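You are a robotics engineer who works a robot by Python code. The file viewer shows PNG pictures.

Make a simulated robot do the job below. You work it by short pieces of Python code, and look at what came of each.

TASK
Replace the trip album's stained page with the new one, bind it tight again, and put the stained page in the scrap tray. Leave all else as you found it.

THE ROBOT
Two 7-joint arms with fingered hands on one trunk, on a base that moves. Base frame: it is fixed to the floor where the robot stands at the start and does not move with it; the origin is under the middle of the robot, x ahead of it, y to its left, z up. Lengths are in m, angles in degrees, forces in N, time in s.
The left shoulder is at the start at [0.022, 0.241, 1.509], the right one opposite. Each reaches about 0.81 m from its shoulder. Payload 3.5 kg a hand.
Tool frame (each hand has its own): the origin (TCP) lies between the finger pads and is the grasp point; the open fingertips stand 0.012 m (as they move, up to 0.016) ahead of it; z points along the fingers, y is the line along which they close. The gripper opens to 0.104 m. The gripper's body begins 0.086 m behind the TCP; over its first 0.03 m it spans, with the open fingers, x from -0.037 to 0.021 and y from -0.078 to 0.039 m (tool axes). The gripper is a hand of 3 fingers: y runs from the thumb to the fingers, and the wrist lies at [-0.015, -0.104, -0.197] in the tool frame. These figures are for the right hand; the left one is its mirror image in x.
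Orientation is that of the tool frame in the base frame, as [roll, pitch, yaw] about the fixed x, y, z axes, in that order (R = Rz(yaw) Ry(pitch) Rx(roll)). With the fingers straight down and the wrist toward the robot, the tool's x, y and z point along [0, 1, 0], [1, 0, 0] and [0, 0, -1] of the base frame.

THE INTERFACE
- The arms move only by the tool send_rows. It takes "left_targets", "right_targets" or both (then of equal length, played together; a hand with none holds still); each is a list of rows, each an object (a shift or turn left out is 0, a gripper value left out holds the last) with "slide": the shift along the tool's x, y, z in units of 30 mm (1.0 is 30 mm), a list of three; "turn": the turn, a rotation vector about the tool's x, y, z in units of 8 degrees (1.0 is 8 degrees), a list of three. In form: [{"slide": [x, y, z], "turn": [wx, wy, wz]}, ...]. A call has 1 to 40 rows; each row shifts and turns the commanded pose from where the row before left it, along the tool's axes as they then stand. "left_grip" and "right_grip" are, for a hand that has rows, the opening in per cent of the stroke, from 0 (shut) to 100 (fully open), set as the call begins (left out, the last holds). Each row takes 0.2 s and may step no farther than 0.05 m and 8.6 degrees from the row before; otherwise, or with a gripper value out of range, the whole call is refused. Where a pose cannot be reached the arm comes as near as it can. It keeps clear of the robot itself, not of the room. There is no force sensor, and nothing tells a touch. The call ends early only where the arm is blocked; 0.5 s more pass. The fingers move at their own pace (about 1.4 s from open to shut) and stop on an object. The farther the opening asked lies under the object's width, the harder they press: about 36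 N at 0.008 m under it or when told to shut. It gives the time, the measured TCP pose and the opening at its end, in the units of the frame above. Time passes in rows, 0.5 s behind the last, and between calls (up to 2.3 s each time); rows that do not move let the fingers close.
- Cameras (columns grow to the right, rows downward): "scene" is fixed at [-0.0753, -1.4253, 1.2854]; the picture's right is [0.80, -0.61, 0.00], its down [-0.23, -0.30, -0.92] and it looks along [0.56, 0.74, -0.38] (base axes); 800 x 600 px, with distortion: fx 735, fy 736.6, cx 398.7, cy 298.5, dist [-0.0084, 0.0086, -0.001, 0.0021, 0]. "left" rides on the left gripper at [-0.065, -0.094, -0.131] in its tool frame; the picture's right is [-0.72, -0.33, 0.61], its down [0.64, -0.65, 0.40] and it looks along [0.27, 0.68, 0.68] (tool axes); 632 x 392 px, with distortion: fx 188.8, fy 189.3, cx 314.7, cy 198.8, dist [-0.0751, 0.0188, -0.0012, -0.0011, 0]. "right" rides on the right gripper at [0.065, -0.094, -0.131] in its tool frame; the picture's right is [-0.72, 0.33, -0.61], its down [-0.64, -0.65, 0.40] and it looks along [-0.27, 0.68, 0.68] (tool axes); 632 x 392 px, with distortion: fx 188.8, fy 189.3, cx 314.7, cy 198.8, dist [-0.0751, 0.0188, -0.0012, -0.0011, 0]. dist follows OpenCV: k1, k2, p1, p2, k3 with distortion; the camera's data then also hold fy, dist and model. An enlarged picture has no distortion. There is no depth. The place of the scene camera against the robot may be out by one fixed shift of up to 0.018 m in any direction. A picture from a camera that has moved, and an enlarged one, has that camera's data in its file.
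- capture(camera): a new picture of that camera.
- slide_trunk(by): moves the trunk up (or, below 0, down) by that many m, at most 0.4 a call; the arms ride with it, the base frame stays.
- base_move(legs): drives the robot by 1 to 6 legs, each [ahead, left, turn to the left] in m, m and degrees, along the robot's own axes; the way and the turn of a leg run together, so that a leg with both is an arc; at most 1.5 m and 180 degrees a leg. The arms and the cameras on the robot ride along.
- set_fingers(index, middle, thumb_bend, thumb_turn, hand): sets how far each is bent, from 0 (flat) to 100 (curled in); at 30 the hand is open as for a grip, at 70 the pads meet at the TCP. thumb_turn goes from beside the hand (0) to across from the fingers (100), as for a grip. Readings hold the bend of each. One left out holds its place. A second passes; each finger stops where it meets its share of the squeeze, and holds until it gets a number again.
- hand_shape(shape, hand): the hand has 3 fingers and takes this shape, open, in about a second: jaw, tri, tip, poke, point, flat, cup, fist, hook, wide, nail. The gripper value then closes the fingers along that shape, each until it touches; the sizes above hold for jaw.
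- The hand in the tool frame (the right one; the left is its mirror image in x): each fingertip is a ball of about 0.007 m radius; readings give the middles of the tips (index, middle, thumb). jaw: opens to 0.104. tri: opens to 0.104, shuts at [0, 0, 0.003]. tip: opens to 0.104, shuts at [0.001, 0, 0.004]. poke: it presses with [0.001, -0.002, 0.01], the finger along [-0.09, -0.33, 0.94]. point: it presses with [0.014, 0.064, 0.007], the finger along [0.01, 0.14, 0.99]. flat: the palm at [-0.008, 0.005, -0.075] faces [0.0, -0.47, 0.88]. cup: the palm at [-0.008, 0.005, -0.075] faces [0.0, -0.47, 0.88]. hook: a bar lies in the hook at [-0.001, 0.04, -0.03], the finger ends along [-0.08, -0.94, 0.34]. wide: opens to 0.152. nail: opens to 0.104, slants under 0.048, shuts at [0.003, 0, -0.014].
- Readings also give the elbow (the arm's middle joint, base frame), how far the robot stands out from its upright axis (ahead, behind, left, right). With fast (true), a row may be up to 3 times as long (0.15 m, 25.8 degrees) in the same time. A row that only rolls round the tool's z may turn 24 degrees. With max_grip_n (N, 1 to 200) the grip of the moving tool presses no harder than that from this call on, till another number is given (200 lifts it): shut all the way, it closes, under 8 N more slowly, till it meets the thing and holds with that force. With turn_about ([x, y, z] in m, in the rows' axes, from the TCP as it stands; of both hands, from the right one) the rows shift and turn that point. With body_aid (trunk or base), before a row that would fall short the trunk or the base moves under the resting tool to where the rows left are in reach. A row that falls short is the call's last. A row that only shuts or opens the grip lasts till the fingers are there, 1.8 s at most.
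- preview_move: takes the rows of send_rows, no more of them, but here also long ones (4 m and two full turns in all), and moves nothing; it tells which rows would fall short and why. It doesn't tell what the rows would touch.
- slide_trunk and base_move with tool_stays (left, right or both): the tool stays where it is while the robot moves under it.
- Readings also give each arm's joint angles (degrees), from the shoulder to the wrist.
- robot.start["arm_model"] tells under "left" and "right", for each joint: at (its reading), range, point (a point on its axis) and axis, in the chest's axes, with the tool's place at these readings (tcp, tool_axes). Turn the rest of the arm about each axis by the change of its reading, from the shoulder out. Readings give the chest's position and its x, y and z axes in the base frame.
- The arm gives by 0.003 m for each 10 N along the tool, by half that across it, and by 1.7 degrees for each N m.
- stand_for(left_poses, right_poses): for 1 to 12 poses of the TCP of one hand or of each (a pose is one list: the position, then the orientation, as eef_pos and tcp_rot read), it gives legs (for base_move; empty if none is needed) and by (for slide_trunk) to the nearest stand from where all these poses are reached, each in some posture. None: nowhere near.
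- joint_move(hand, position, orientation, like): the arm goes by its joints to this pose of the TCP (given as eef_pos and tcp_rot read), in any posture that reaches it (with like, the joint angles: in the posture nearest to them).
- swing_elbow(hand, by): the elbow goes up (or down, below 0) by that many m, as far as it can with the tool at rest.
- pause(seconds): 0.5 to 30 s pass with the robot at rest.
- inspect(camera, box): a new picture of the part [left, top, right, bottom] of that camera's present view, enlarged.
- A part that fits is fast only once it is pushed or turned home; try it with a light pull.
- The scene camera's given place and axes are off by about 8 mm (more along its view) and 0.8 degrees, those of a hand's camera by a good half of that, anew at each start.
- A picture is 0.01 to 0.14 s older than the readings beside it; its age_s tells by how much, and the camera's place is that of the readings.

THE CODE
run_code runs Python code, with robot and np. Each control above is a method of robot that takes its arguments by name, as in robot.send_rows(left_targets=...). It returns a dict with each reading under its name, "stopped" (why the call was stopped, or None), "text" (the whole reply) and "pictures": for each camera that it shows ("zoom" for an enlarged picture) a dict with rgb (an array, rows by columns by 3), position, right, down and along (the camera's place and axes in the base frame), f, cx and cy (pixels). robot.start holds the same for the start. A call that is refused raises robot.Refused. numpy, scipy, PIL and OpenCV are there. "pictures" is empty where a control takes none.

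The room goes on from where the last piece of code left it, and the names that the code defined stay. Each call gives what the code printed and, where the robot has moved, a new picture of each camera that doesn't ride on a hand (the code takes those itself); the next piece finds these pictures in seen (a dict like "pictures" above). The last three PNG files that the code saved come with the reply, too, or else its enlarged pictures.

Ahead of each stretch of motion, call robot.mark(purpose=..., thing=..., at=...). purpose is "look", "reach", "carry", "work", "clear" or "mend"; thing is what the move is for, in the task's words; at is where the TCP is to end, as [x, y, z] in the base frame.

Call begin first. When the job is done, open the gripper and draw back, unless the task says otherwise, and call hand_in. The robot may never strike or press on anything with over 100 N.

Request:
begin()

```text
The code runs in /workdir/runs/start0.
clock: 0.0
left_eef_pos: [0.2822, -0.0217, 1.0445]
left_tcp_rot: [-179.9, 0.0, 90.0]
left_width: 0.1037
left_shape: jaw
left_bend: [30.0, 30.0, 30.0, 97.0]
left_fingertips: [[-0.0058, 0.0589, 0.0035], [0.0105, 0.0598, 0.0034], [0.0001, -0.0594, 0.0017]]
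left_joint angles: [4.7, 5.2, -63.5, 105.7, -26.7, -86.0, 62.2]
left_elbow: [0.0582, 0.2417, 1.2077]
right_eef_pos: [0.1338, -0.5768, 1.0153]
right_tcp_rot: [-180.0, 0.1, 90.0]
right_width: 0.1037
right_shape: jaw
right_bend: [30.0, 30.0, 30.0, 97.0]
right_fingertips: [[0.0062, 0.0577, 0.0037], [-0.0111, 0.0591, 0.0033], [-0.0003, -0.0595, 0.0017]]
right_joint angles: [-42.9, 26.0, 47.0, 87.3, 81.0, -51.4, -60.1]
right_elbow: [-0.1421, -0.3905, 1.3052]
trunk travel left (down, up): [-0.603, 0.151]
robot x, y, heading: [0.002, -0.0028, 0.0]
stands out: [0.359, 0.24, 0.309, 0.645]
chest position: [0.0019, 0.0011, 1.5098]
chest axes: [[1.0, 0.0, -0.0052], [0.0, 1.0, 0.0], [0.0052, 0.0, 1.0]]
at 0 s; pictures: scene
```

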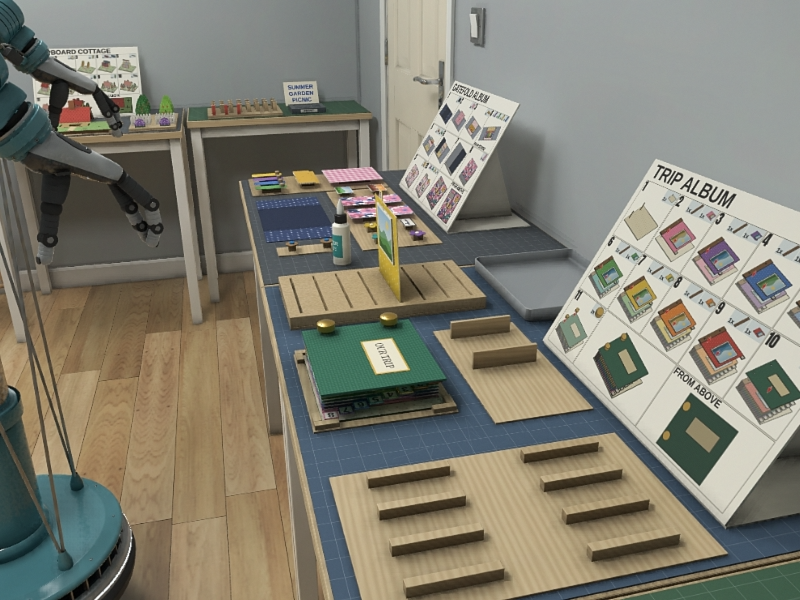

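```python
import numpy as np
from PIL import Image
print(robot.start.keys())
print(robot.start['text'] if 'text' in robot.start else '')
p=robot.start['pictures']['scene']
print({k:v for k,v in p.items() if k!='rgb'})
r=robot.inspect(camera='scene',box=[540,150,800,530]); Image.fromarray(r['pictures']['zoom']['rgb']).save('a.png')
r=robot.inspect(camera='scene',box=[280,300,480,450]); Image.fromarray(r['pictures']['zoom']['rgb']).save('b.png')
print({k:v for k,v in r['pictures']['zoom'].items() if k!='rgb'}, r['pictures']['zoom']['rgb'].shape)
r=robot.inspect(camera='scene',box=[270,180,600,430]); Image.fromarray(r['pictures']['zoom']['rgb']).save('c.png')
print(robot.start['arm_model'])
```

```text
dict_keys(['stopped', 'text', 'clock', 'left_eef_pos', 'left_tcp_rot', 'left_width', 'left_shape', 'left_bend', 'left_fingertips', 'left_joint angles', 'left_elbow', 'right_eef_pos', 'right_tcp_rot', 'right_width', 'right_shape', 'right_bend', 'right_fingertips', 'right_joint angles', 'right_elbow', 'trunk travel left (down, up)', 'robot x, y, heading', 'stands out', 'chest position', 'chest axes', 'pictures', 'arm_model'])
clock: 0.0
left_eef_pos: [0.2822, -0.0217, 1.0445]
left_tcp_rot: [-179.9, 0.0, 90.0]
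left_width: 0.1037
left_shape: jaw
left_bend: [30.0, 30.0, 30.0, 97.0]
left_fingertips: [[-0.0058, 0.0589, 0.0035], [0.0105, 0.0598, 0.0034], [0.0001, -0.0594, 0.0017]]
left_joint angles: [4.7, 5.2, -63.5, 105.7, -26.7, -86.0, 62.2]
left_elbow: [0.0582, 0.2417, 1.2077]
right_eef_pos: [0.1338, -0.5768, 1.0153]
right_tcp_rot: [-180.0, 0.1, 90.0]
right_width: 0.1037
right_shape: jaw
right_bend: [30.0, 30.0, 30.0, 97.0]
right_fingertips: [[0.0062, 0.0577, 0.0037], [-0.0111, 0.0591, 0.0033], [-0.0003, -0.0595, 0.0017]]
right_joint angles: [-42.9, 26.0, 47.0, 87.3, 81.0, -51.4, -60.1]
right_elbow: [-0.1421, -0.3905, 1.3052]
trunk travel left (down, up): [-0.603, 0.151]
robot x, y, heading: [0.002, -0.0028, 0.0]
stands out: [0.359, 0.24, 0.309, 0.645]
chest position: [0.0019, 0.0011, 1.5098]
chest axes: [[1.0, 0.0, -0.0052], [0.0, 1.0, 0.0], [0.0052, 0.0, 1.0]]
{'position': array([-0.0753, -1.4253,  1.2854]), 'right': array([ 0.7959, -0.6054,  0.    ]), 'down': array([-0.2313, -0.3041, -0.9241]), 'along': array([ 0.5594,  0.7355, -0.3821]), 'f': 735.0, 'cx': 398.7, 'cy': 298.5, 'fy': 736.6, 'dist': array([-0.0084,  0.0086, -0.001 ,  0.0021,  0.    ]), 'model': 'radial', 'age_s': 0.108}
{'position': array([-0.0753, -1.4253,  1.2854]), 'right': array([ 0.7959, -0.6054,  0.    ]), 'down': array([-0.2313, -0.3041, -0.9241]), 'along': array([ 0.5594,  0.7355, -0.3821]), 'f': 2935.9, 'cx': 475.3, 'cy': -4.9, 'age_s': 0.108} (602, 800, 3)
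{'left': {'at': [4.66, 5.2, -63.54, 105.71, -26.74, -85.97, 62.25], 'range': [[-66.0, 170.0], [-23.0, 147.0], [-147.0, 147.0], [2.0, 144.0], [-164.0, 164.0], [-115.0, 115.0], [-172.0, 172.0]], 'point': [[0.02, 0.1735, 0.0], [0.02, 0.2405, 0.0], [0.0273, 0.2487, -0.0898], [0.0573, 0.2423, -0.3007], [0.0998, 0.1592, -0.3083], [0.1778, -0.0079, -0.2656], [0.2111, -0.0079, -0.3094]], 'axis': [[0.0, -1.0, 0.0], [0.9967, 0.0, 0.0812], [-0.0808, -0.0907, 0.9926], [-0.889, -0.4438, -0.113], [-0.412, 0.8828, -0.2257], [-0.704, -0.4657, -0.5363], [-0.6061, 0.0002, 0.7954]], 'slides': [False, False, False, False, False, False, False], 'tcp': [0.2833, -0.0231, -0.4623], 'tool_axes': [[0.0001, 1.0, -0.0002], [1.0, -0.0001, 0.0054], [0.0054, -0.0002, -1.0]]}, 'right': {'at': [-42.94, 26.04, 47.02, 87.25, 80.98, -51.38, -60.14], 'range': [[-66.0, 170.0], [-23.0, 147.0], [-147.0, 147.0], [2.0, 144.0], [-164.0, 164.0], [-115.0, 115.0], [-172.0, 172.0]], 'point': [[0.02, -0.1735, 0.0], [0.02, -0.2405, 0.0], [-0.0354, -0.2802, -0.0595], [-0.144, -0.3918, -0.205], [-0.1013, -0.4639, -0.2468], [0.0289, -0.5921, -0.2961], [0.0622, -0.5921, -0.3399]], 'axis': [[0.0, -1.0, 0.0], [-0.7321, 0.0, 0.6812], [-0.6121, -0.439, -0.6578], [-0.3316, -0.6126, 0.7174], [0.6877, -0.6776, -0.2607], [-0.6898, -0.498, -0.5255], [0.606, -0.0001, -0.7955]], 'slides': [False, False, False, False, False, False, False], 'tcp': [0.1344, -0.577, -0.4928], 'tool_axes': [[-0.0001, 1.0, -0.0001], [1.0, 0.0001, 0.0052], [0.0052, -0.0001, -1.0]]}}
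at 0 s; pictures: a.png, b.png, c.png
```

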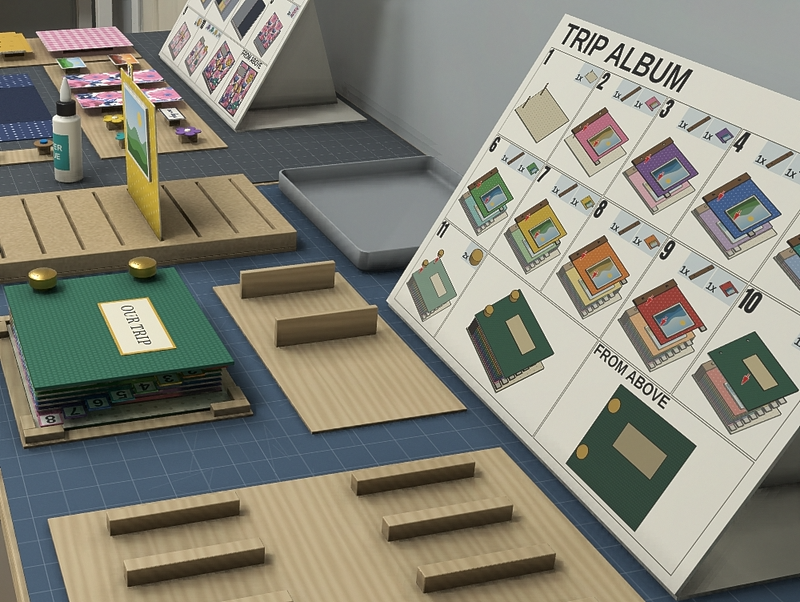

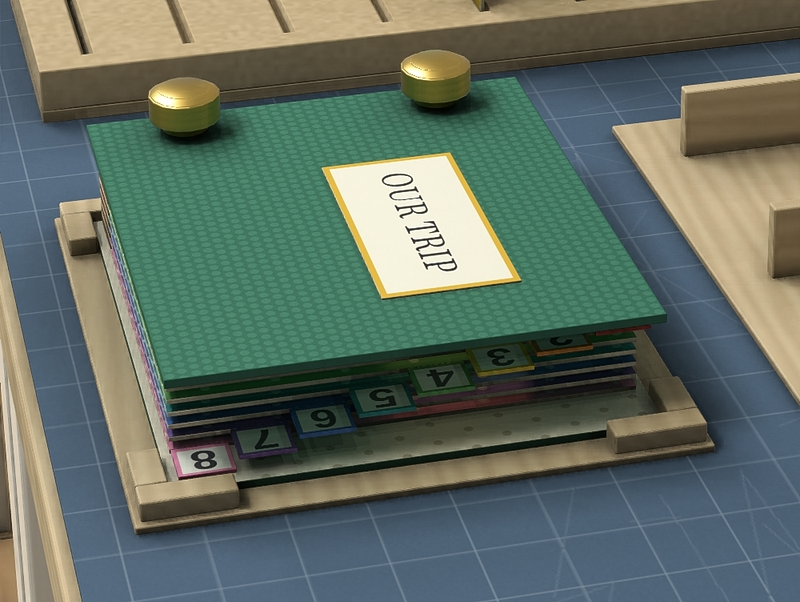

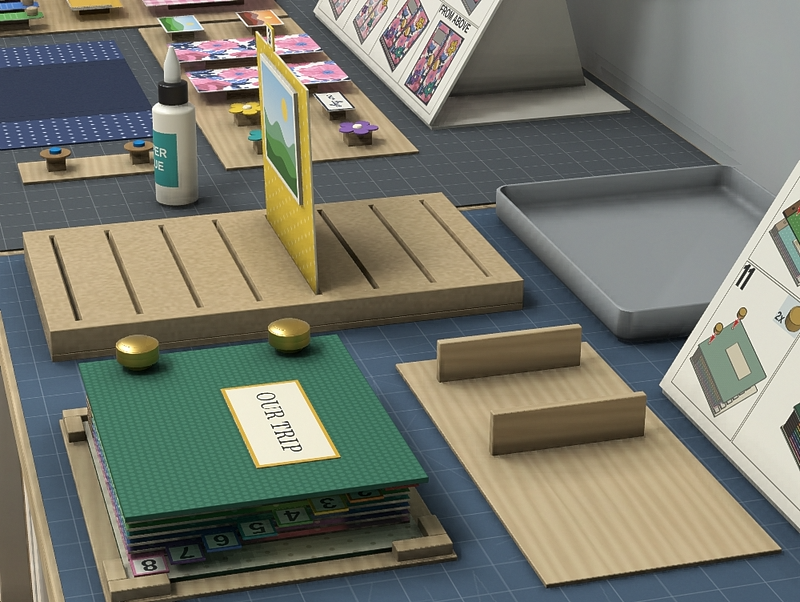

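```python
def z(box,name,cam='scene'):
    r=robot.inspect(camera=cam,box=box); p=r['pictures']['zoom']; Image.fromarray(p['rgb']).save(name); return p
z([600,170,733,270],'a.png'); z([667,200,800,300],'b.png'); z([580,240,713,340],'c.png')
```

```text
at 0 s; pictures: a.png, b.png, c.png
```

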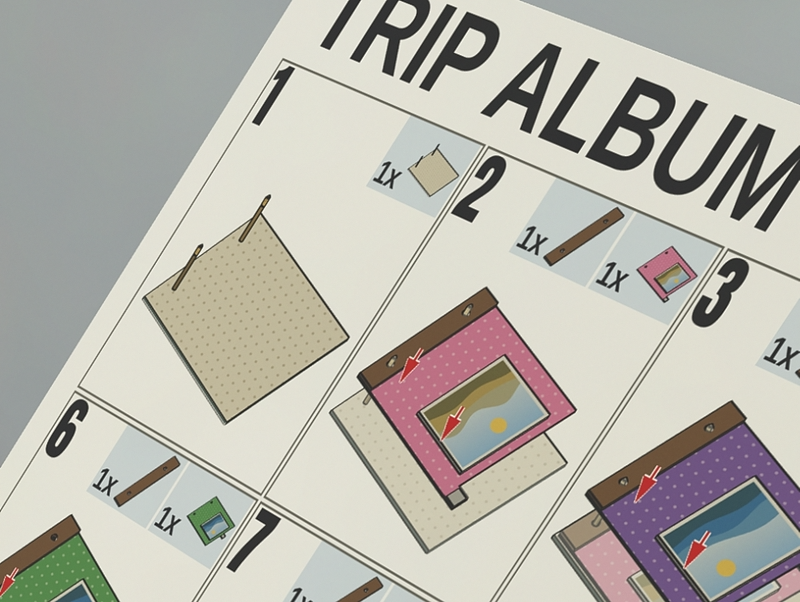

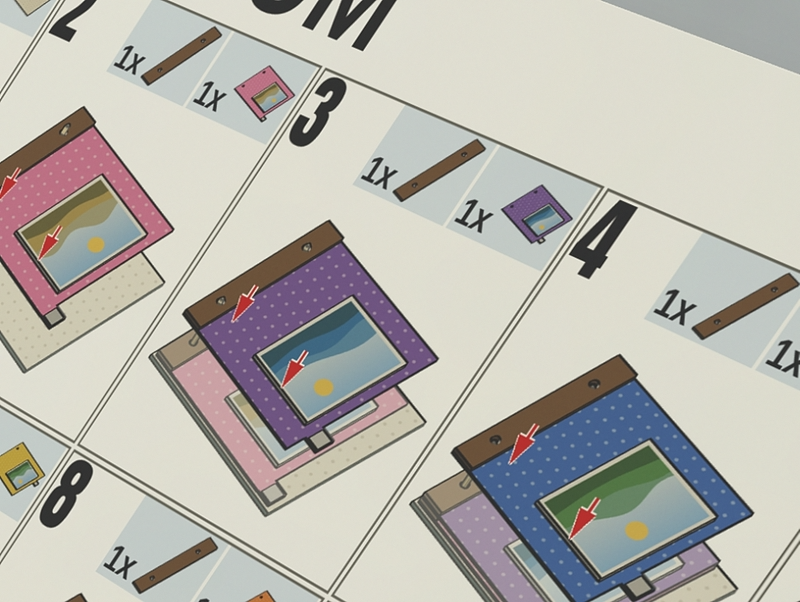

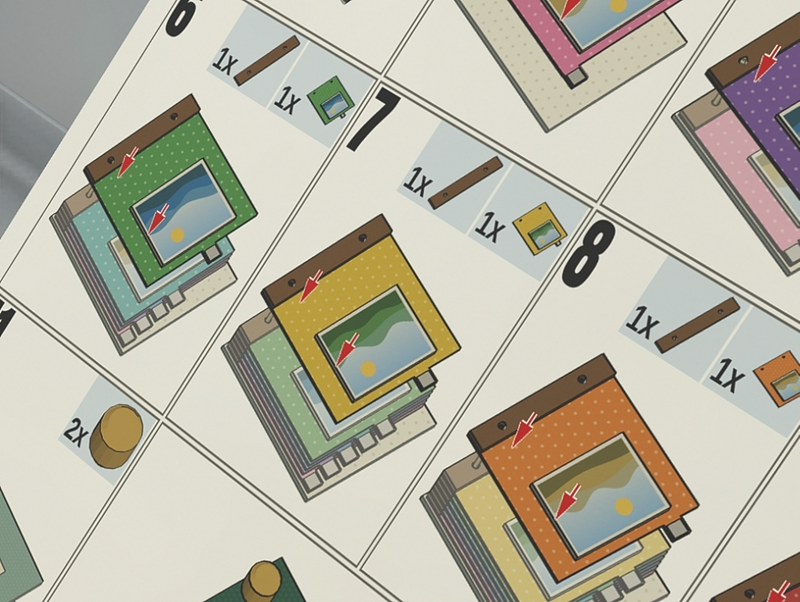

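```python
z([667,290,800,430],'a.png'); z([540,290,673,410],'b.png'); z([350,180,430,310],'c.png')
```

```text
at 0 s; pictures: a.png, b.png, c.png
```

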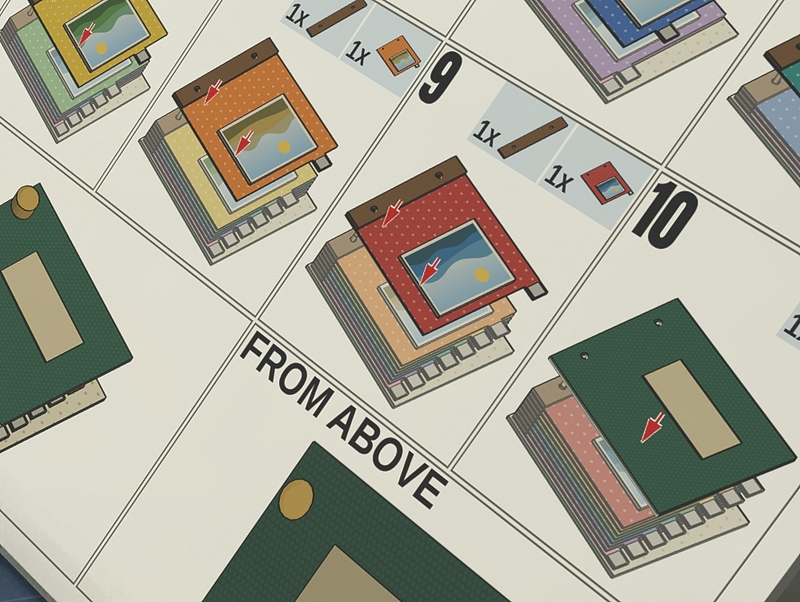

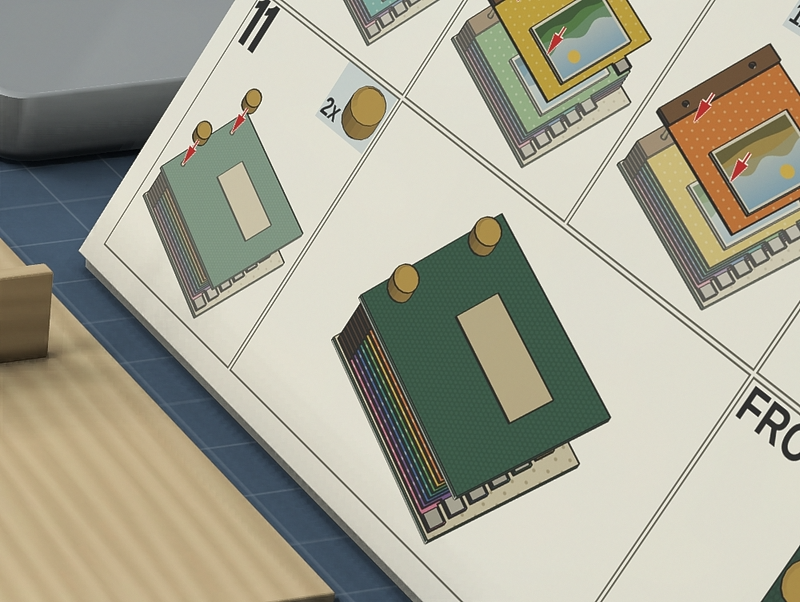

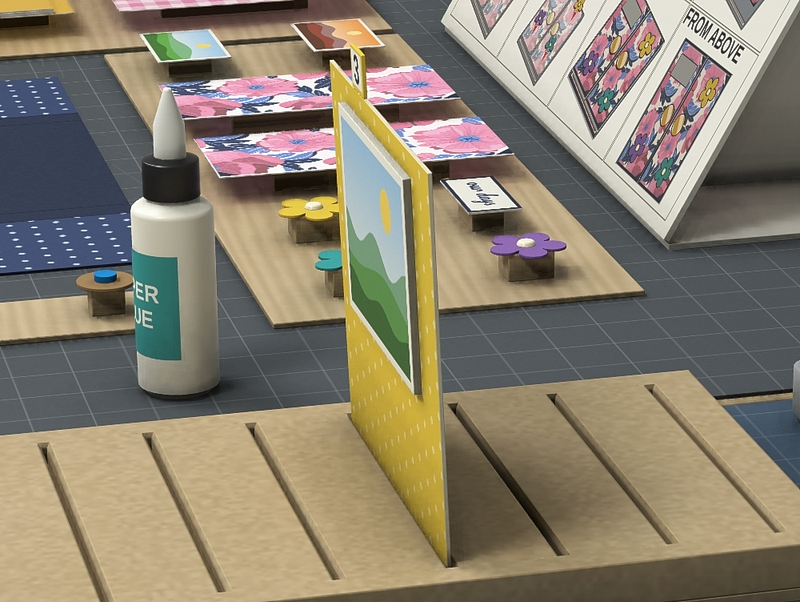

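```python
P0={}
for c in ['left','right','scene']:
    P0[c]=robot.capture(camera=c)['pictures'][c]
    print({k:v for k,v in P0[c].items() if k!='rgb'})
def sv(p,name,s=2):
    im=Image.fromarray(p['rgb']); im.resize((int(im.width*s),int(im.height*s)),Image.LANCZOS).save(name)
sv(P0['left'],'a.png'); sv(P0['right'],'b.png')
```

```text
{'position': array([ 0.1892, -0.0878,  1.1762]), 'right': array([-0.3262, -0.7196, -0.6129]), 'down': array([-0.6516,  0.641 , -0.4056]), 'along': array([ 0.6848,  0.2671, -0.678 ]), 'f': 188.8, 'cx': 314.7, 'cy': 198.8, 'fy': 189.3, 'dist': array([-0.0751,  0.0188, -0.0012, -0.0011,  0.    ]), 'model': 'radial', 'age_s': 0.107}
{'position': array([ 0.0407, -0.5126,  1.1458]), 'right': array([ 0.3262, -0.7185,  0.6143]), 'down': array([-0.6529, -0.6412, -0.4031]), 'along': array([ 0.6836, -0.2696, -0.6782]), 'f': 188.8, 'cx': 314.7, 'cy': 198.8, 'fy': 189.3, 'dist': array([-0.0751,  0.0188, -0.0012, -0.0011,  0.    ]), 'model': 'radial', 'age_s': 0.101}
{'position': array([-0.0753, -1.4253,  1.2854]), 'right': array([ 0.7959, -0.6054,  0.    ]), 'down': array([-0.2313, -0.3041, -0.9241]), 'along': array([ 0.5594,  0.7355, -0.3821]), 'f': 735.0, 'cx': 398.7, 'cy': 298.5, 'fy': 736.6, 'dist': array([-0.0084,  0.0086, -0.001 ,  0.0021,  0.    ]), 'model': 'radial', 'age_s': 0.108}
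at 0 s; pictures: a.png, b.png
```

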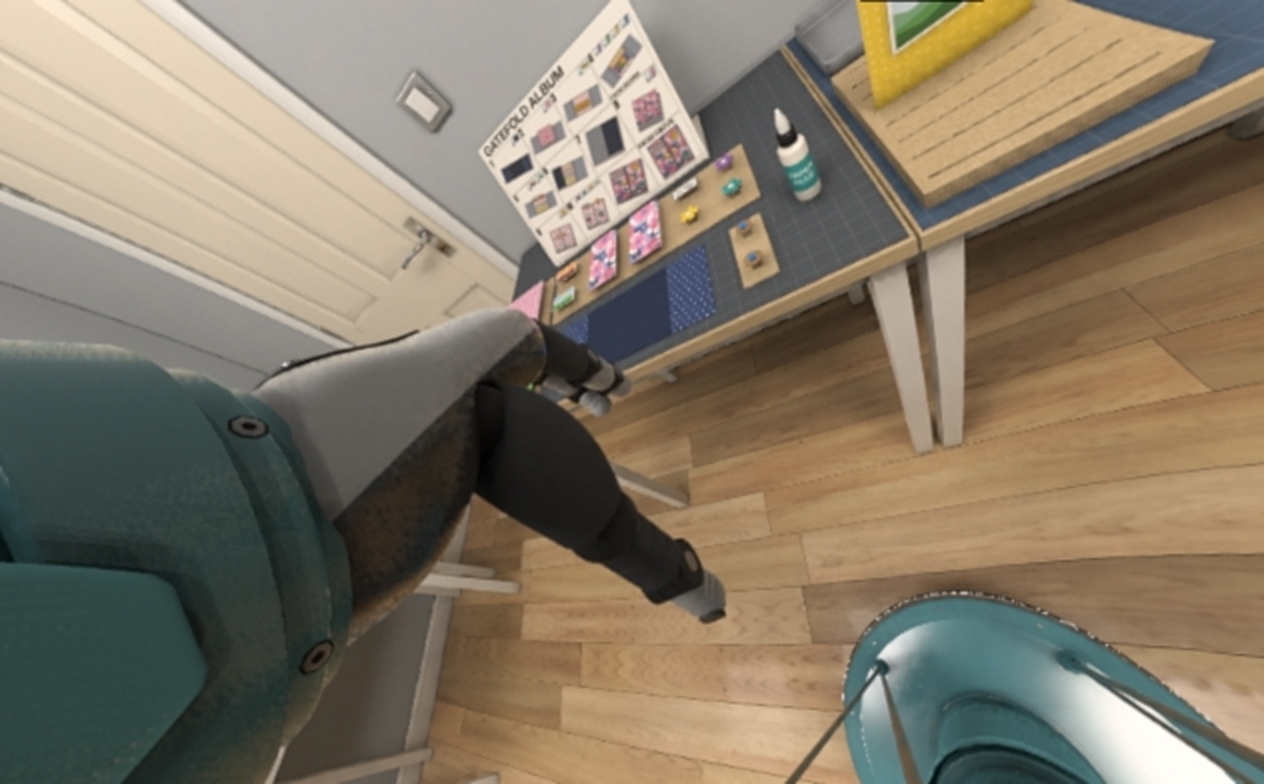

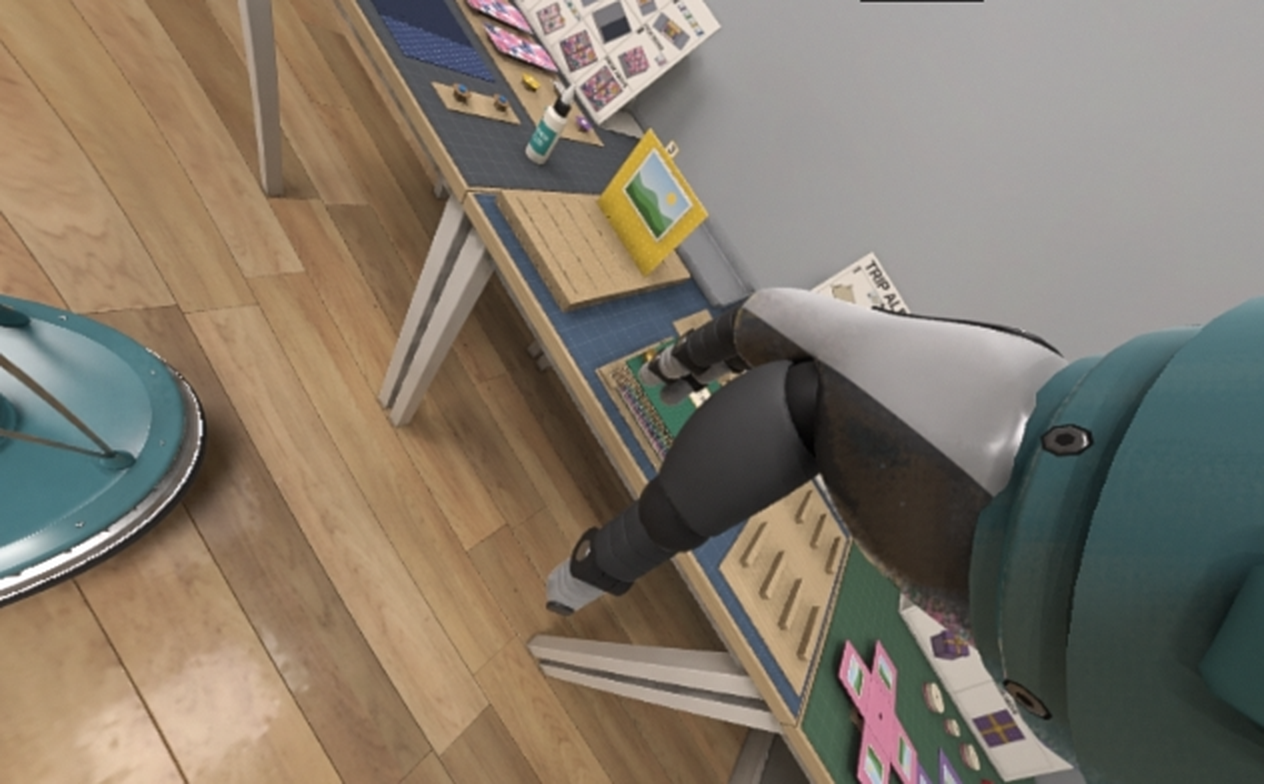

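```python
import cv2
from scipy.spatial.transform import Rotation as Rot
np.set_printoptions(precision=4,suppress=True,linewidth=150)
def KD(p):
    K=np.array([[p['f'],0,p['cx']],[0,p.get('fy',p['f']),p['cy']],[0,0,1.]]); D=np.array(p.get('dist',np.zeros(5)),float); return K,D
def camR(p):
    M=np.array([p['right'],p['down'],p['along']],float).T
    u,s,vt=np.linalg.svd(M); return u@vt
def ray(p,uv):
    K,D=KD(p)
    n=cv2.undistortPointsIter(np.array([[uv]],float),K,D,None,None,(cv2.TERM_CRITERIA_COUNT|cv2.TERM_CRITERIA_EPS,100,1e-10))[0,0]
    d=camR(p)@np.array([n[0],n[1],1.]); return np.array(p['position'],float),d/np.linalg.norm(d)
def proj(p,X):
    K,D=KD(p); X=np.atleast_2d(X); Xc=(X-p['position'])@camR(p)
    return cv2.projectPoints(Xc.reshape(-1,1,3),np.zeros(3),np.zeros(3),K,D)[0].reshape(-1,2)
def onz(p,uv,zz):
    o,d=ray(p,uv); return o+d*(zz-o[2])/d[2]
def tri(obs):
    A=np.zeros((3,3));b=np.zeros(3);R_=[ray(p,uv) for p,uv in obs]
    for o,d in R_:
        M=np.eye(3)-np.outer(d,d);A+=M;b+=M@o
    X=np.linalg.solve(A,b); return X,[round(float(np.linalg.norm(np.cross(X-o,d))),4) for o,d in R_]
S=P0['scene'];L=P0['left'];R=P0['right']
h=lambda u,v:((u-.5)/2,(v-.5)/2)
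print('page bottom far',tri([(S,(379.0,265.7)),(L,h(877,107)),(R,h(600,199))]))
print('page bottom near',tri([(S,(401,301)),(L,h(1035,6)),(R,h(647,275))]))
print('page top near',tri([(S,(397,217.5)),(R,h(708,214))]))
print('page top far',tri([(S,(375.3,193)),(R,h(650,129))]))
print('rack top front far',tri([(S,(279.5,276.5)),(L,h(924,195)),(R,h(500,193))]))
print('rack top front near',tri([(S,(290.5,317)),(L,h(1214,42)),(R,h(572,305))]))
print('table corner',tri([(S,(262,286)),(L,h(921,237)),(R,h(466,194))]))
print('glue tip',tri([(S,(340,199)),(L,h(778,109)),(R,h(574,85))]))
```

```text
page bottom far (array([ 0.6363, -0.4307,  0.8378]), [0.0045, 0.0097, 0.0061])
page bottom near (array([ 0.5801, -0.5668,  0.8325]), [0.0026, 0.0086, 0.0061])
page top near (array([ 0.5764, -0.5642,  0.972 ]), [0.0002, 0.0002])
page top far (array([ 0.6302, -0.4319,  0.9735]), [0.0012, 0.0012])
rack top front far (array([ 0.4828, -0.3468,  0.8268]), [0.005, 0.0058, 0.0039])
rack top front near (array([ 0.4126, -0.5097,  0.8279]), [0.0033, 0.0059, 0.0038])
table corner (array([ 0.4608, -0.3185,  0.8052]), [0.0054, 0.0061, 0.0034])
glue tip (array([ 0.6339, -0.3136,  0.9333]), [0.0055, 0.0078, 0.0035])
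at 0 s; pictures: none, as the robot has not moved
```

```python
Z1=z([290,305,410,395],'a.png'); Z2=z([300,360,420,450],'b.png'); Z3=z([370,340,490,430],'c.png')
```

```text
at 0 s; pictures: a.png, b.png, c.png
```

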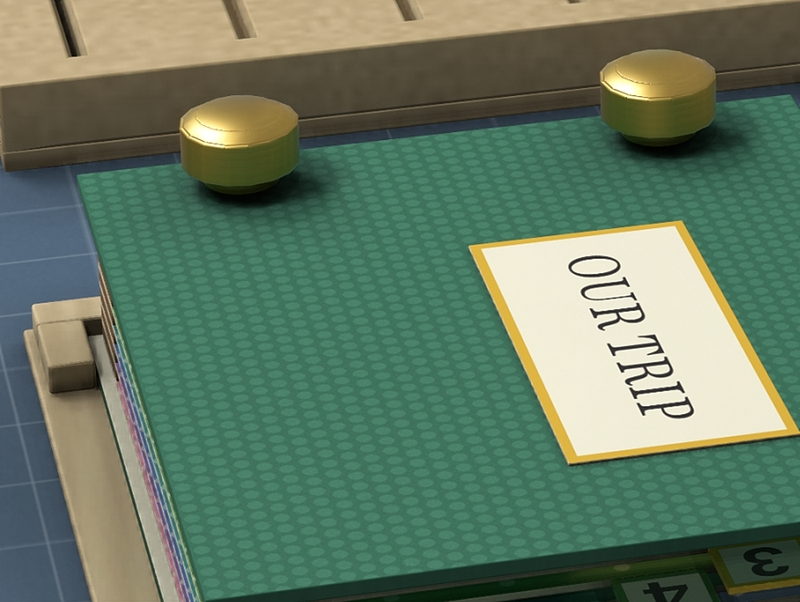

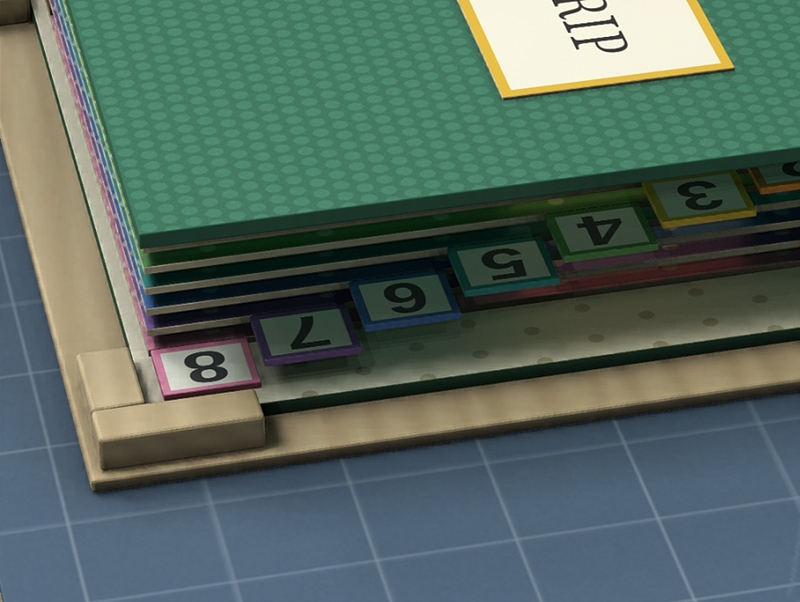

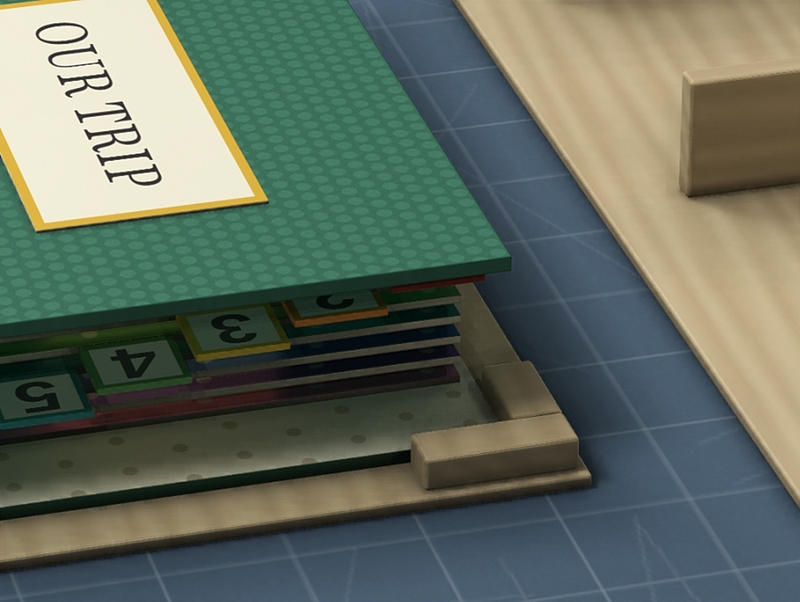

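```python
zt=0.805
a=onz(S,(330,478),zt+.002); b=onz(S,(613,434),zt+.002); c=onz(S,(727,553),zt+.002)
print(a,b,c,np.degrees(np.arctan2(*(b-a)[[1,0]])),np.degrees(np.arctan2(*(b-c)[[1,0]])))
a=onz(Z2,(93,492),zt); b=onz(Z3,(592,486),zt); c=onz(Z1,(25,333),zt+.003)
print('jig',a,b,c,np.degrees(np.arctan2(*(b-a)[[1,0]])),np.degrees(np.arctan2(*(c-a)[[1,0]])))
for zz in [0.84,0.85,0.86]:
    a=onz(Z2,(140,236),zz); b=onz(Z3,(511,257),zz); c=onz(Z1,(79,175),zz); d=onz(Z1,(790,95),zz)
    print('cover',zz,a,b,c,d,np.degrees(np.arctan2(*(b-a)[[1,0]])),np.degrees(np.arctan2(*(c-a)[[1,0]])),np.linalg.norm(b-a),np.linalg.norm(c-a),np.linalg.norm(d-c))
a=onz(Z2,(140,400),zt+.006);print(a)
Z4=z([420,300,600,435],'a.png'); Z5=z([320,420,560,600],'b.png'); Z6=z([500,410,740,590],'c.png')
```

```text
[ 0.2619 -0.86    0.807 ] [ 0.5734 -0.9894  0.807 ] [ 0.4936 -1.1798  0.807 ] -22.556997436248697 67.268162227729
jig [ 0.2945 -0.773   0.805 ] [ 0.4626 -0.8415  0.805 ] [ 0.3757 -0.5833  0.808 ] -22.174729200427677 66.81661530297183
cover 0.84 [ 0.3179 -0.7535  0.84  ] [ 0.4659 -0.8132  0.84  ] [ 0.3923 -0.581   0.84  ] [ 0.5401 -0.6404  0.84  ] -21.970443421057684 66.68018875004253 0.15956428382983917 0.18785536114016108 0.15930493649857663
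cover 0.85 [ 0.3091 -0.7686  0.85  ] [ 0.4538 -0.8269  0.85  ] [ 0.3818 -0.5999  0.85  ] [ 0.5263 -0.658   0.85  ] -21.970443421057666 66.68018875004259 0.1559817898058193 0.18363768352138793 0.15572826527049896
cover 0.86 [ 0.3003 -0.7836  0.86  ] [ 0.4416 -0.8407  0.86  ] [ 0.3713 -0.6189  0.86  ] [ 0.5125 -0.6756  0.86  ] -21.97044342105762 66.68018875004253 0.15239929578179962 0.17942000590261453 0.15215159404242132
[ 0.3124 -0.7603  0.811 ]
at 0 s; pictures: a.png, b.png, c.png
```

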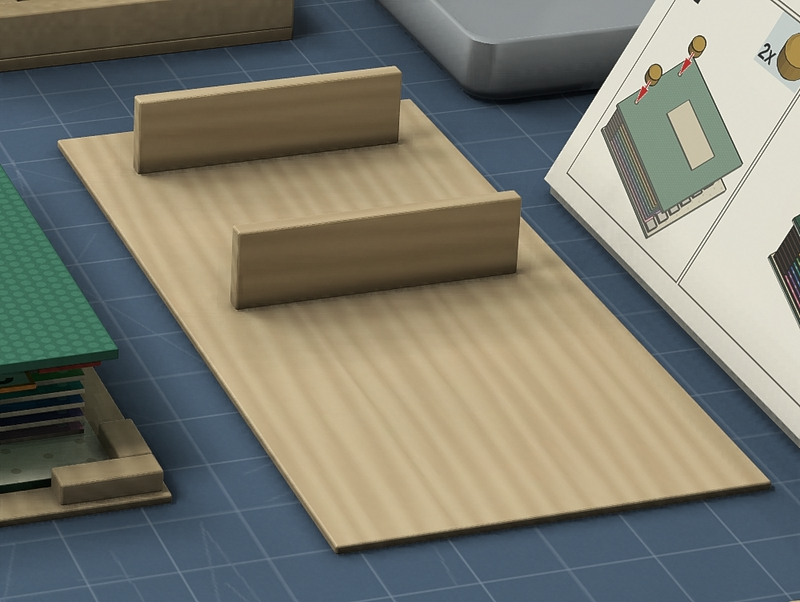

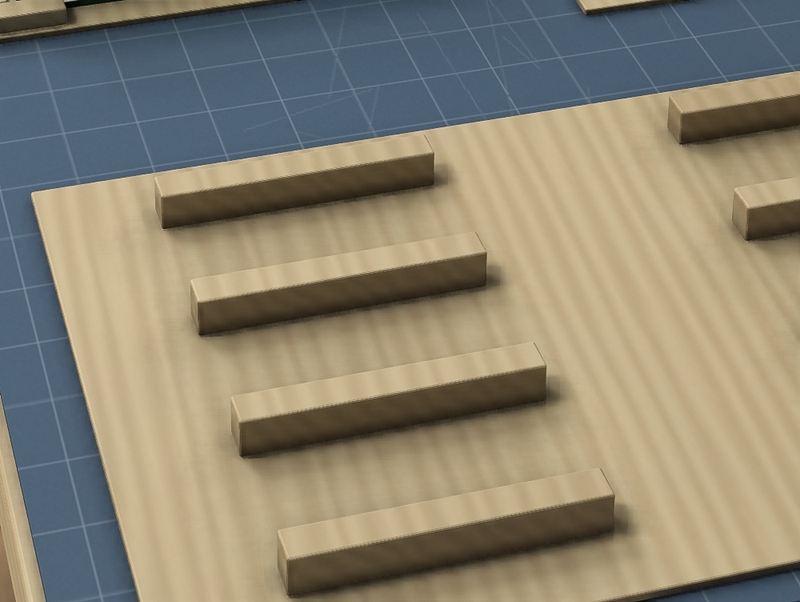

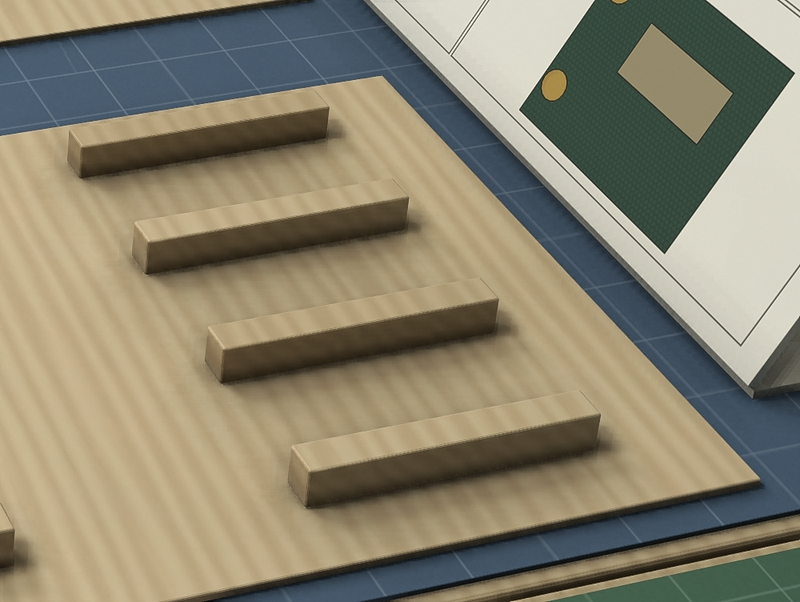

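```python
YAW=-22.5
RT=Rot.from_euler('z',YAW,degrees=True).as_matrix()
toT=lambda X:np.asarray(X)@RT
toB=lambda X:np.asarray(X)@RT.T
def T(p,uv,zz): return toT(onz(p,uv,zz))
def vert(p,uvb,zb,uvt):
    X=onz(p,uvb,zb); o,d=ray(p,uvt); t=((X-o)[:2]@d[:2])/(d[:2]@d[:2]); return toT(X),round((o+d*t)[2],4)
print('jig',T(Z2,(93,492),zt),T(Z3,(592,486),zt),T(Z1,(25,333),zt+.003))
for zz in [.845,.85]:
  print('cover',T(Z2,(140,236),zz),T(Z3,(511,257),zz),T(Z1,(79,175),zz),T(Z1,(790,95),zz))
  print('caps',T(Z1,(240,178),zz),T(Z1,(658,132),zz))
  print('cap top',vert(Z1,(240,178),zz,(240,118)))
print('cover board',[T(Z4,q,zt+.002) for q in [(58,141),(410,100),(772,484),(337,549)]])
print('bar1',vert(Z4,(139,173),zt+.002,(139,103)),vert(Z4,(398,142),zt+.002,(401,73)))
print('bar2',vert(Z4,(237,309),zt+.002,(239,234)),vert(Z4,(517,272),zt+.002,(521,197)))
for q in [((163,228),(161,197),(434,183)),((200,334),(198,302),(486,286)),((241,456),(239,422),(546,400)),((289,595),(287,559),(613,530))]:
    print('sp',vert(Z5,q[0],zt+.002,q[1]),T(Z5,q[2],zt+.002))
print('w',T(Z5,(277,531),zt+.014),T(Z5,(287,559),zt+.014))
for q in [((81,178),(80,148),(327,136)),((147,273),(147,242),(407,228)),((222,382),(222,350),(497,330)),((308,506),(308,472),(599,447))]:
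    print('sp',vert(Z6,q[0],zt+.002,q[1]),T(Z6,q[2],zt+.002))
print('board foot',T(S,(545,343),zt),T(S,(726,527),zt))
print('tray',[T(S,q,zt+.02) for q in [(476,257),(570,248),(527,308)]])
print('rack',[T(S,q,zt+.022) for q in [(279.5,276.5),(290.5,317),(486,296),(453,260)]])
print('page',[T(S,q,zt+.022) for q in [(379.0,265.7),(401,301)]])
print('table edge',T(S,(262,286),zt),T(S,(333,599),zt),T(S,(790,560),zt))
print('robot',toT([0,0,0]))
Z7=z([270,250,390,340],'a.png'); Z8=z([380,240,500,330],'b.png'); Z9=z([465,235,605,335],'c.png')
```

```text
jig [ 0.5679 -0.6015  0.805 ] [ 0.7494 -0.6004  0.805 ] [ 0.5703 -0.3951  0.808 ]
cover [ 0.5809 -0.5831  0.845 ] [ 0.7386 -0.5817  0.845 ] [ 0.5835 -0.3974  0.845 ] [ 0.741  -0.3957  0.845 ]
caps [ 0.6164 -0.4076  0.845 ] [ 0.7081 -0.4074  0.845 ]
cap top (array([ 0.6164, -0.4076,  0.845 ]), np.float64(0.859))
cover [ 0.5797 -0.5918  0.85  ] [ 0.7357 -0.5903  0.85  ] [ 0.5823 -0.4082  0.85  ] [ 0.738  -0.4065  0.85  ]
caps [ 0.6148 -0.4183  0.85  ] [ 0.7054 -0.418   0.85  ]
cap top (array([ 0.6148, -0.4183,  0.85  ]), np.float64(0.8638))
cover board [array([ 0.7878, -0.3685,  0.807 ]), array([ 0.9189, -0.3675,  0.807 ]), array([ 0.9144, -0.6373,  0.807 ]), array([ 0.7835, -0.6379,  0.807 ])]
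bar1 (array([ 0.8067, -0.3999,  0.807 ]), np.float64(0.833)) (array([ 0.9011, -0.3992,  0.807 ]), np.float64(0.833))
bar2 (array([ 0.8051, -0.5005,  0.807 ]), np.float64(0.833)) (array([ 0.8997, -0.4996,  0.807 ]), np.float64(0.8334))
sp (array([ 0.6074, -0.7222,  0.807 ]), np.float64(0.8188)) [ 0.6974 -0.7216  0.807 ]
sp (array([ 0.607 , -0.7744,  0.807 ]), np.float64(0.8186)) [ 0.6963 -0.775   0.807 ]
sp (array([ 0.6061, -0.827 ,  0.807 ]), np.float64(0.8188)) [ 0.6958 -0.8272  0.807 ]
sp (array([ 0.6056, -0.8792,  0.807 ]), np.float64(0.819)) [ 0.695  -0.8792  0.807 ]
w [ 0.6051 -0.869   0.819 ] [ 0.605  -0.8791  0.819 ]
sp (array([ 0.7835, -0.7223,  0.807 ]), np.float64(0.8186)) [ 0.8743 -0.7211  0.807 ]
sp (array([ 0.7829, -0.7742,  0.807 ]), np.float64(0.8185)) [ 0.8736 -0.7742  0.807 ]
sp (array([ 0.7821, -0.8269,  0.807 ]), np.float64(0.8183)) [ 0.8732 -0.8265  0.807 ]
sp (array([ 0.7815, -0.8794,  0.807 ]), np.float64(0.8184)) [ 0.8725 -0.8792  0.807 ]
board foot [ 0.9386 -0.4454  0.805 ] [ 0.932  -0.8678  0.805 ]
tray [array([ 0.9536, -0.1075,  0.825 ]), array([ 1.1504, -0.1043,  0.825 ]), array([ 0.9465, -0.359 ,  0.825 ])]
rack [array([ 0.581 , -0.1223,  0.827 ]), array([ 0.5781, -0.3031,  0.827 ]), array([ 0.8998, -0.2998,  0.827 ]), array([ 0.9041, -0.1178,  0.827 ])]
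page [array([ 0.7633, -0.1128,  0.827 ]), array([ 0.7592, -0.2847,  0.827 ])]
table edge [ 0.5505 -0.1036  0.805 ] [ 0.5445 -0.8619  0.805 ] [ 0.9592 -0.9219  0.805 ]
robot [0. 0. 0.]
at 0 s; pictures: a.png, b.png, c.png
```

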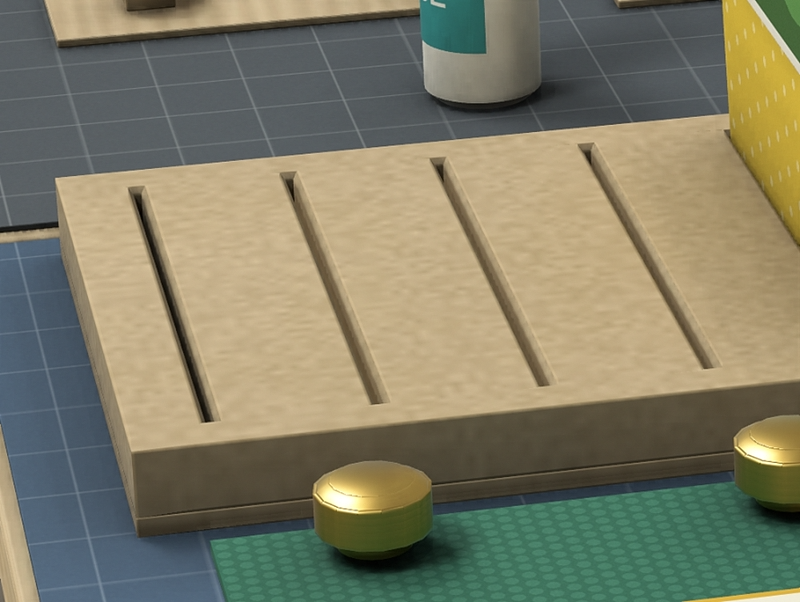

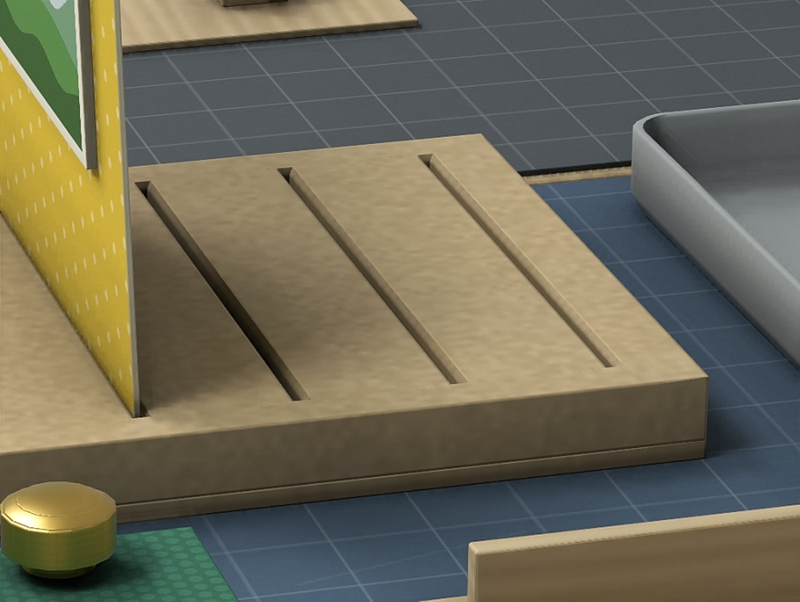

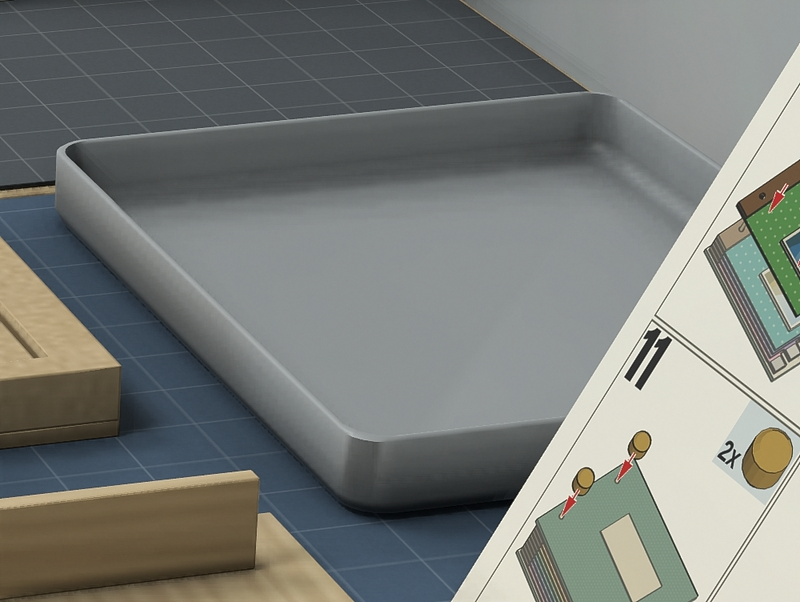

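```python
import time
Za=z([0,110,200,280],'a.png'); Zb=z([360,185,420,265],'b.png'); Zc=z([0,250,200,600],'c.png')
AM=robot.start['arm_model']
def fk(side,q,full=False):
    m=AM[side]; dq=np.radians(np.array(q)-m['at']); Rr=np.eye(3); t=np.zeros(3); pts=[];axs=[]
    for i in range(7):
        a=np.array(m['axis'][i]);a/=np.linalg.norm(a);p=np.array(m['point'][i])
        pts.append(Rr@p+t);axs.append(Rr@a)
        Ri=Rot.from_rotvec(a*dq[i]).as_matrix(); t=t+Rr@(p-Ri@p); Rr=Rr@Ri
    P=Rr@np.array(m['tcp'])+t; Q=Rr@np.array(m['tool_axes']).T
    return (P,Q,np.array(pts),np.array(axs)) if full else (P,Q)
for s in ['left','right']:
    P,Q,pts,axs=fk(s,AM[s]['at'],True); print(s,(pts-P)@Q,axs@Q, np.linalg.norm(pts[3]-pts[1]),np.linalg.norm(pts[5]-pts[3]))
```

```text
left [[ 0.1965 -0.2608 -0.4638]
 [ 0.2635 -0.2608 -0.4638]
 [ 0.2717 -0.254  -0.3739]
 [ 0.2653 -0.2252 -0.1629]
 [ 0.1823 -0.1827 -0.155 ]
 [ 0.0152 -0.1044 -0.1973]
 [ 0.0152 -0.0714 -0.1533]] [[-1.      0.0001  0.0002]
 [ 0.0001  0.9971 -0.0758]
 [-0.0909 -0.0754 -0.993 ]
 [-0.4439 -0.8895  0.1083]
 [ 0.8828 -0.4133  0.2233]
 [-0.4656 -0.7068  0.5326]
 [-0.     -0.6018 -0.7987]] 0.30300993383055946 0.27991480846857675
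right [[ 0.4035 -0.1118 -0.4934]
 [ 0.3365 -0.1118 -0.4934]
 [ 0.2968 -0.1675 -0.4342]
 [ 0.1852 -0.2769 -0.2893]
 [ 0.1131 -0.2344 -0.2472]
 [-0.0151 -0.1045 -0.1972]
 [-0.0151 -0.0714 -0.1533]] [[-1.     -0.0001  0.0001]
 [ 0.     -0.7286 -0.685 ]
 [-0.4389 -0.6155  0.6546]
 [-0.6127 -0.3279 -0.7191]
 [-0.6776  0.6863  0.2643]
 [-0.4979 -0.6926  0.522 ]
 [-0.0001  0.6018  0.7986]] 0.3030060890477285 0.27984586829181524
at 0 s; pictures: a.png, b.png, c.png
```

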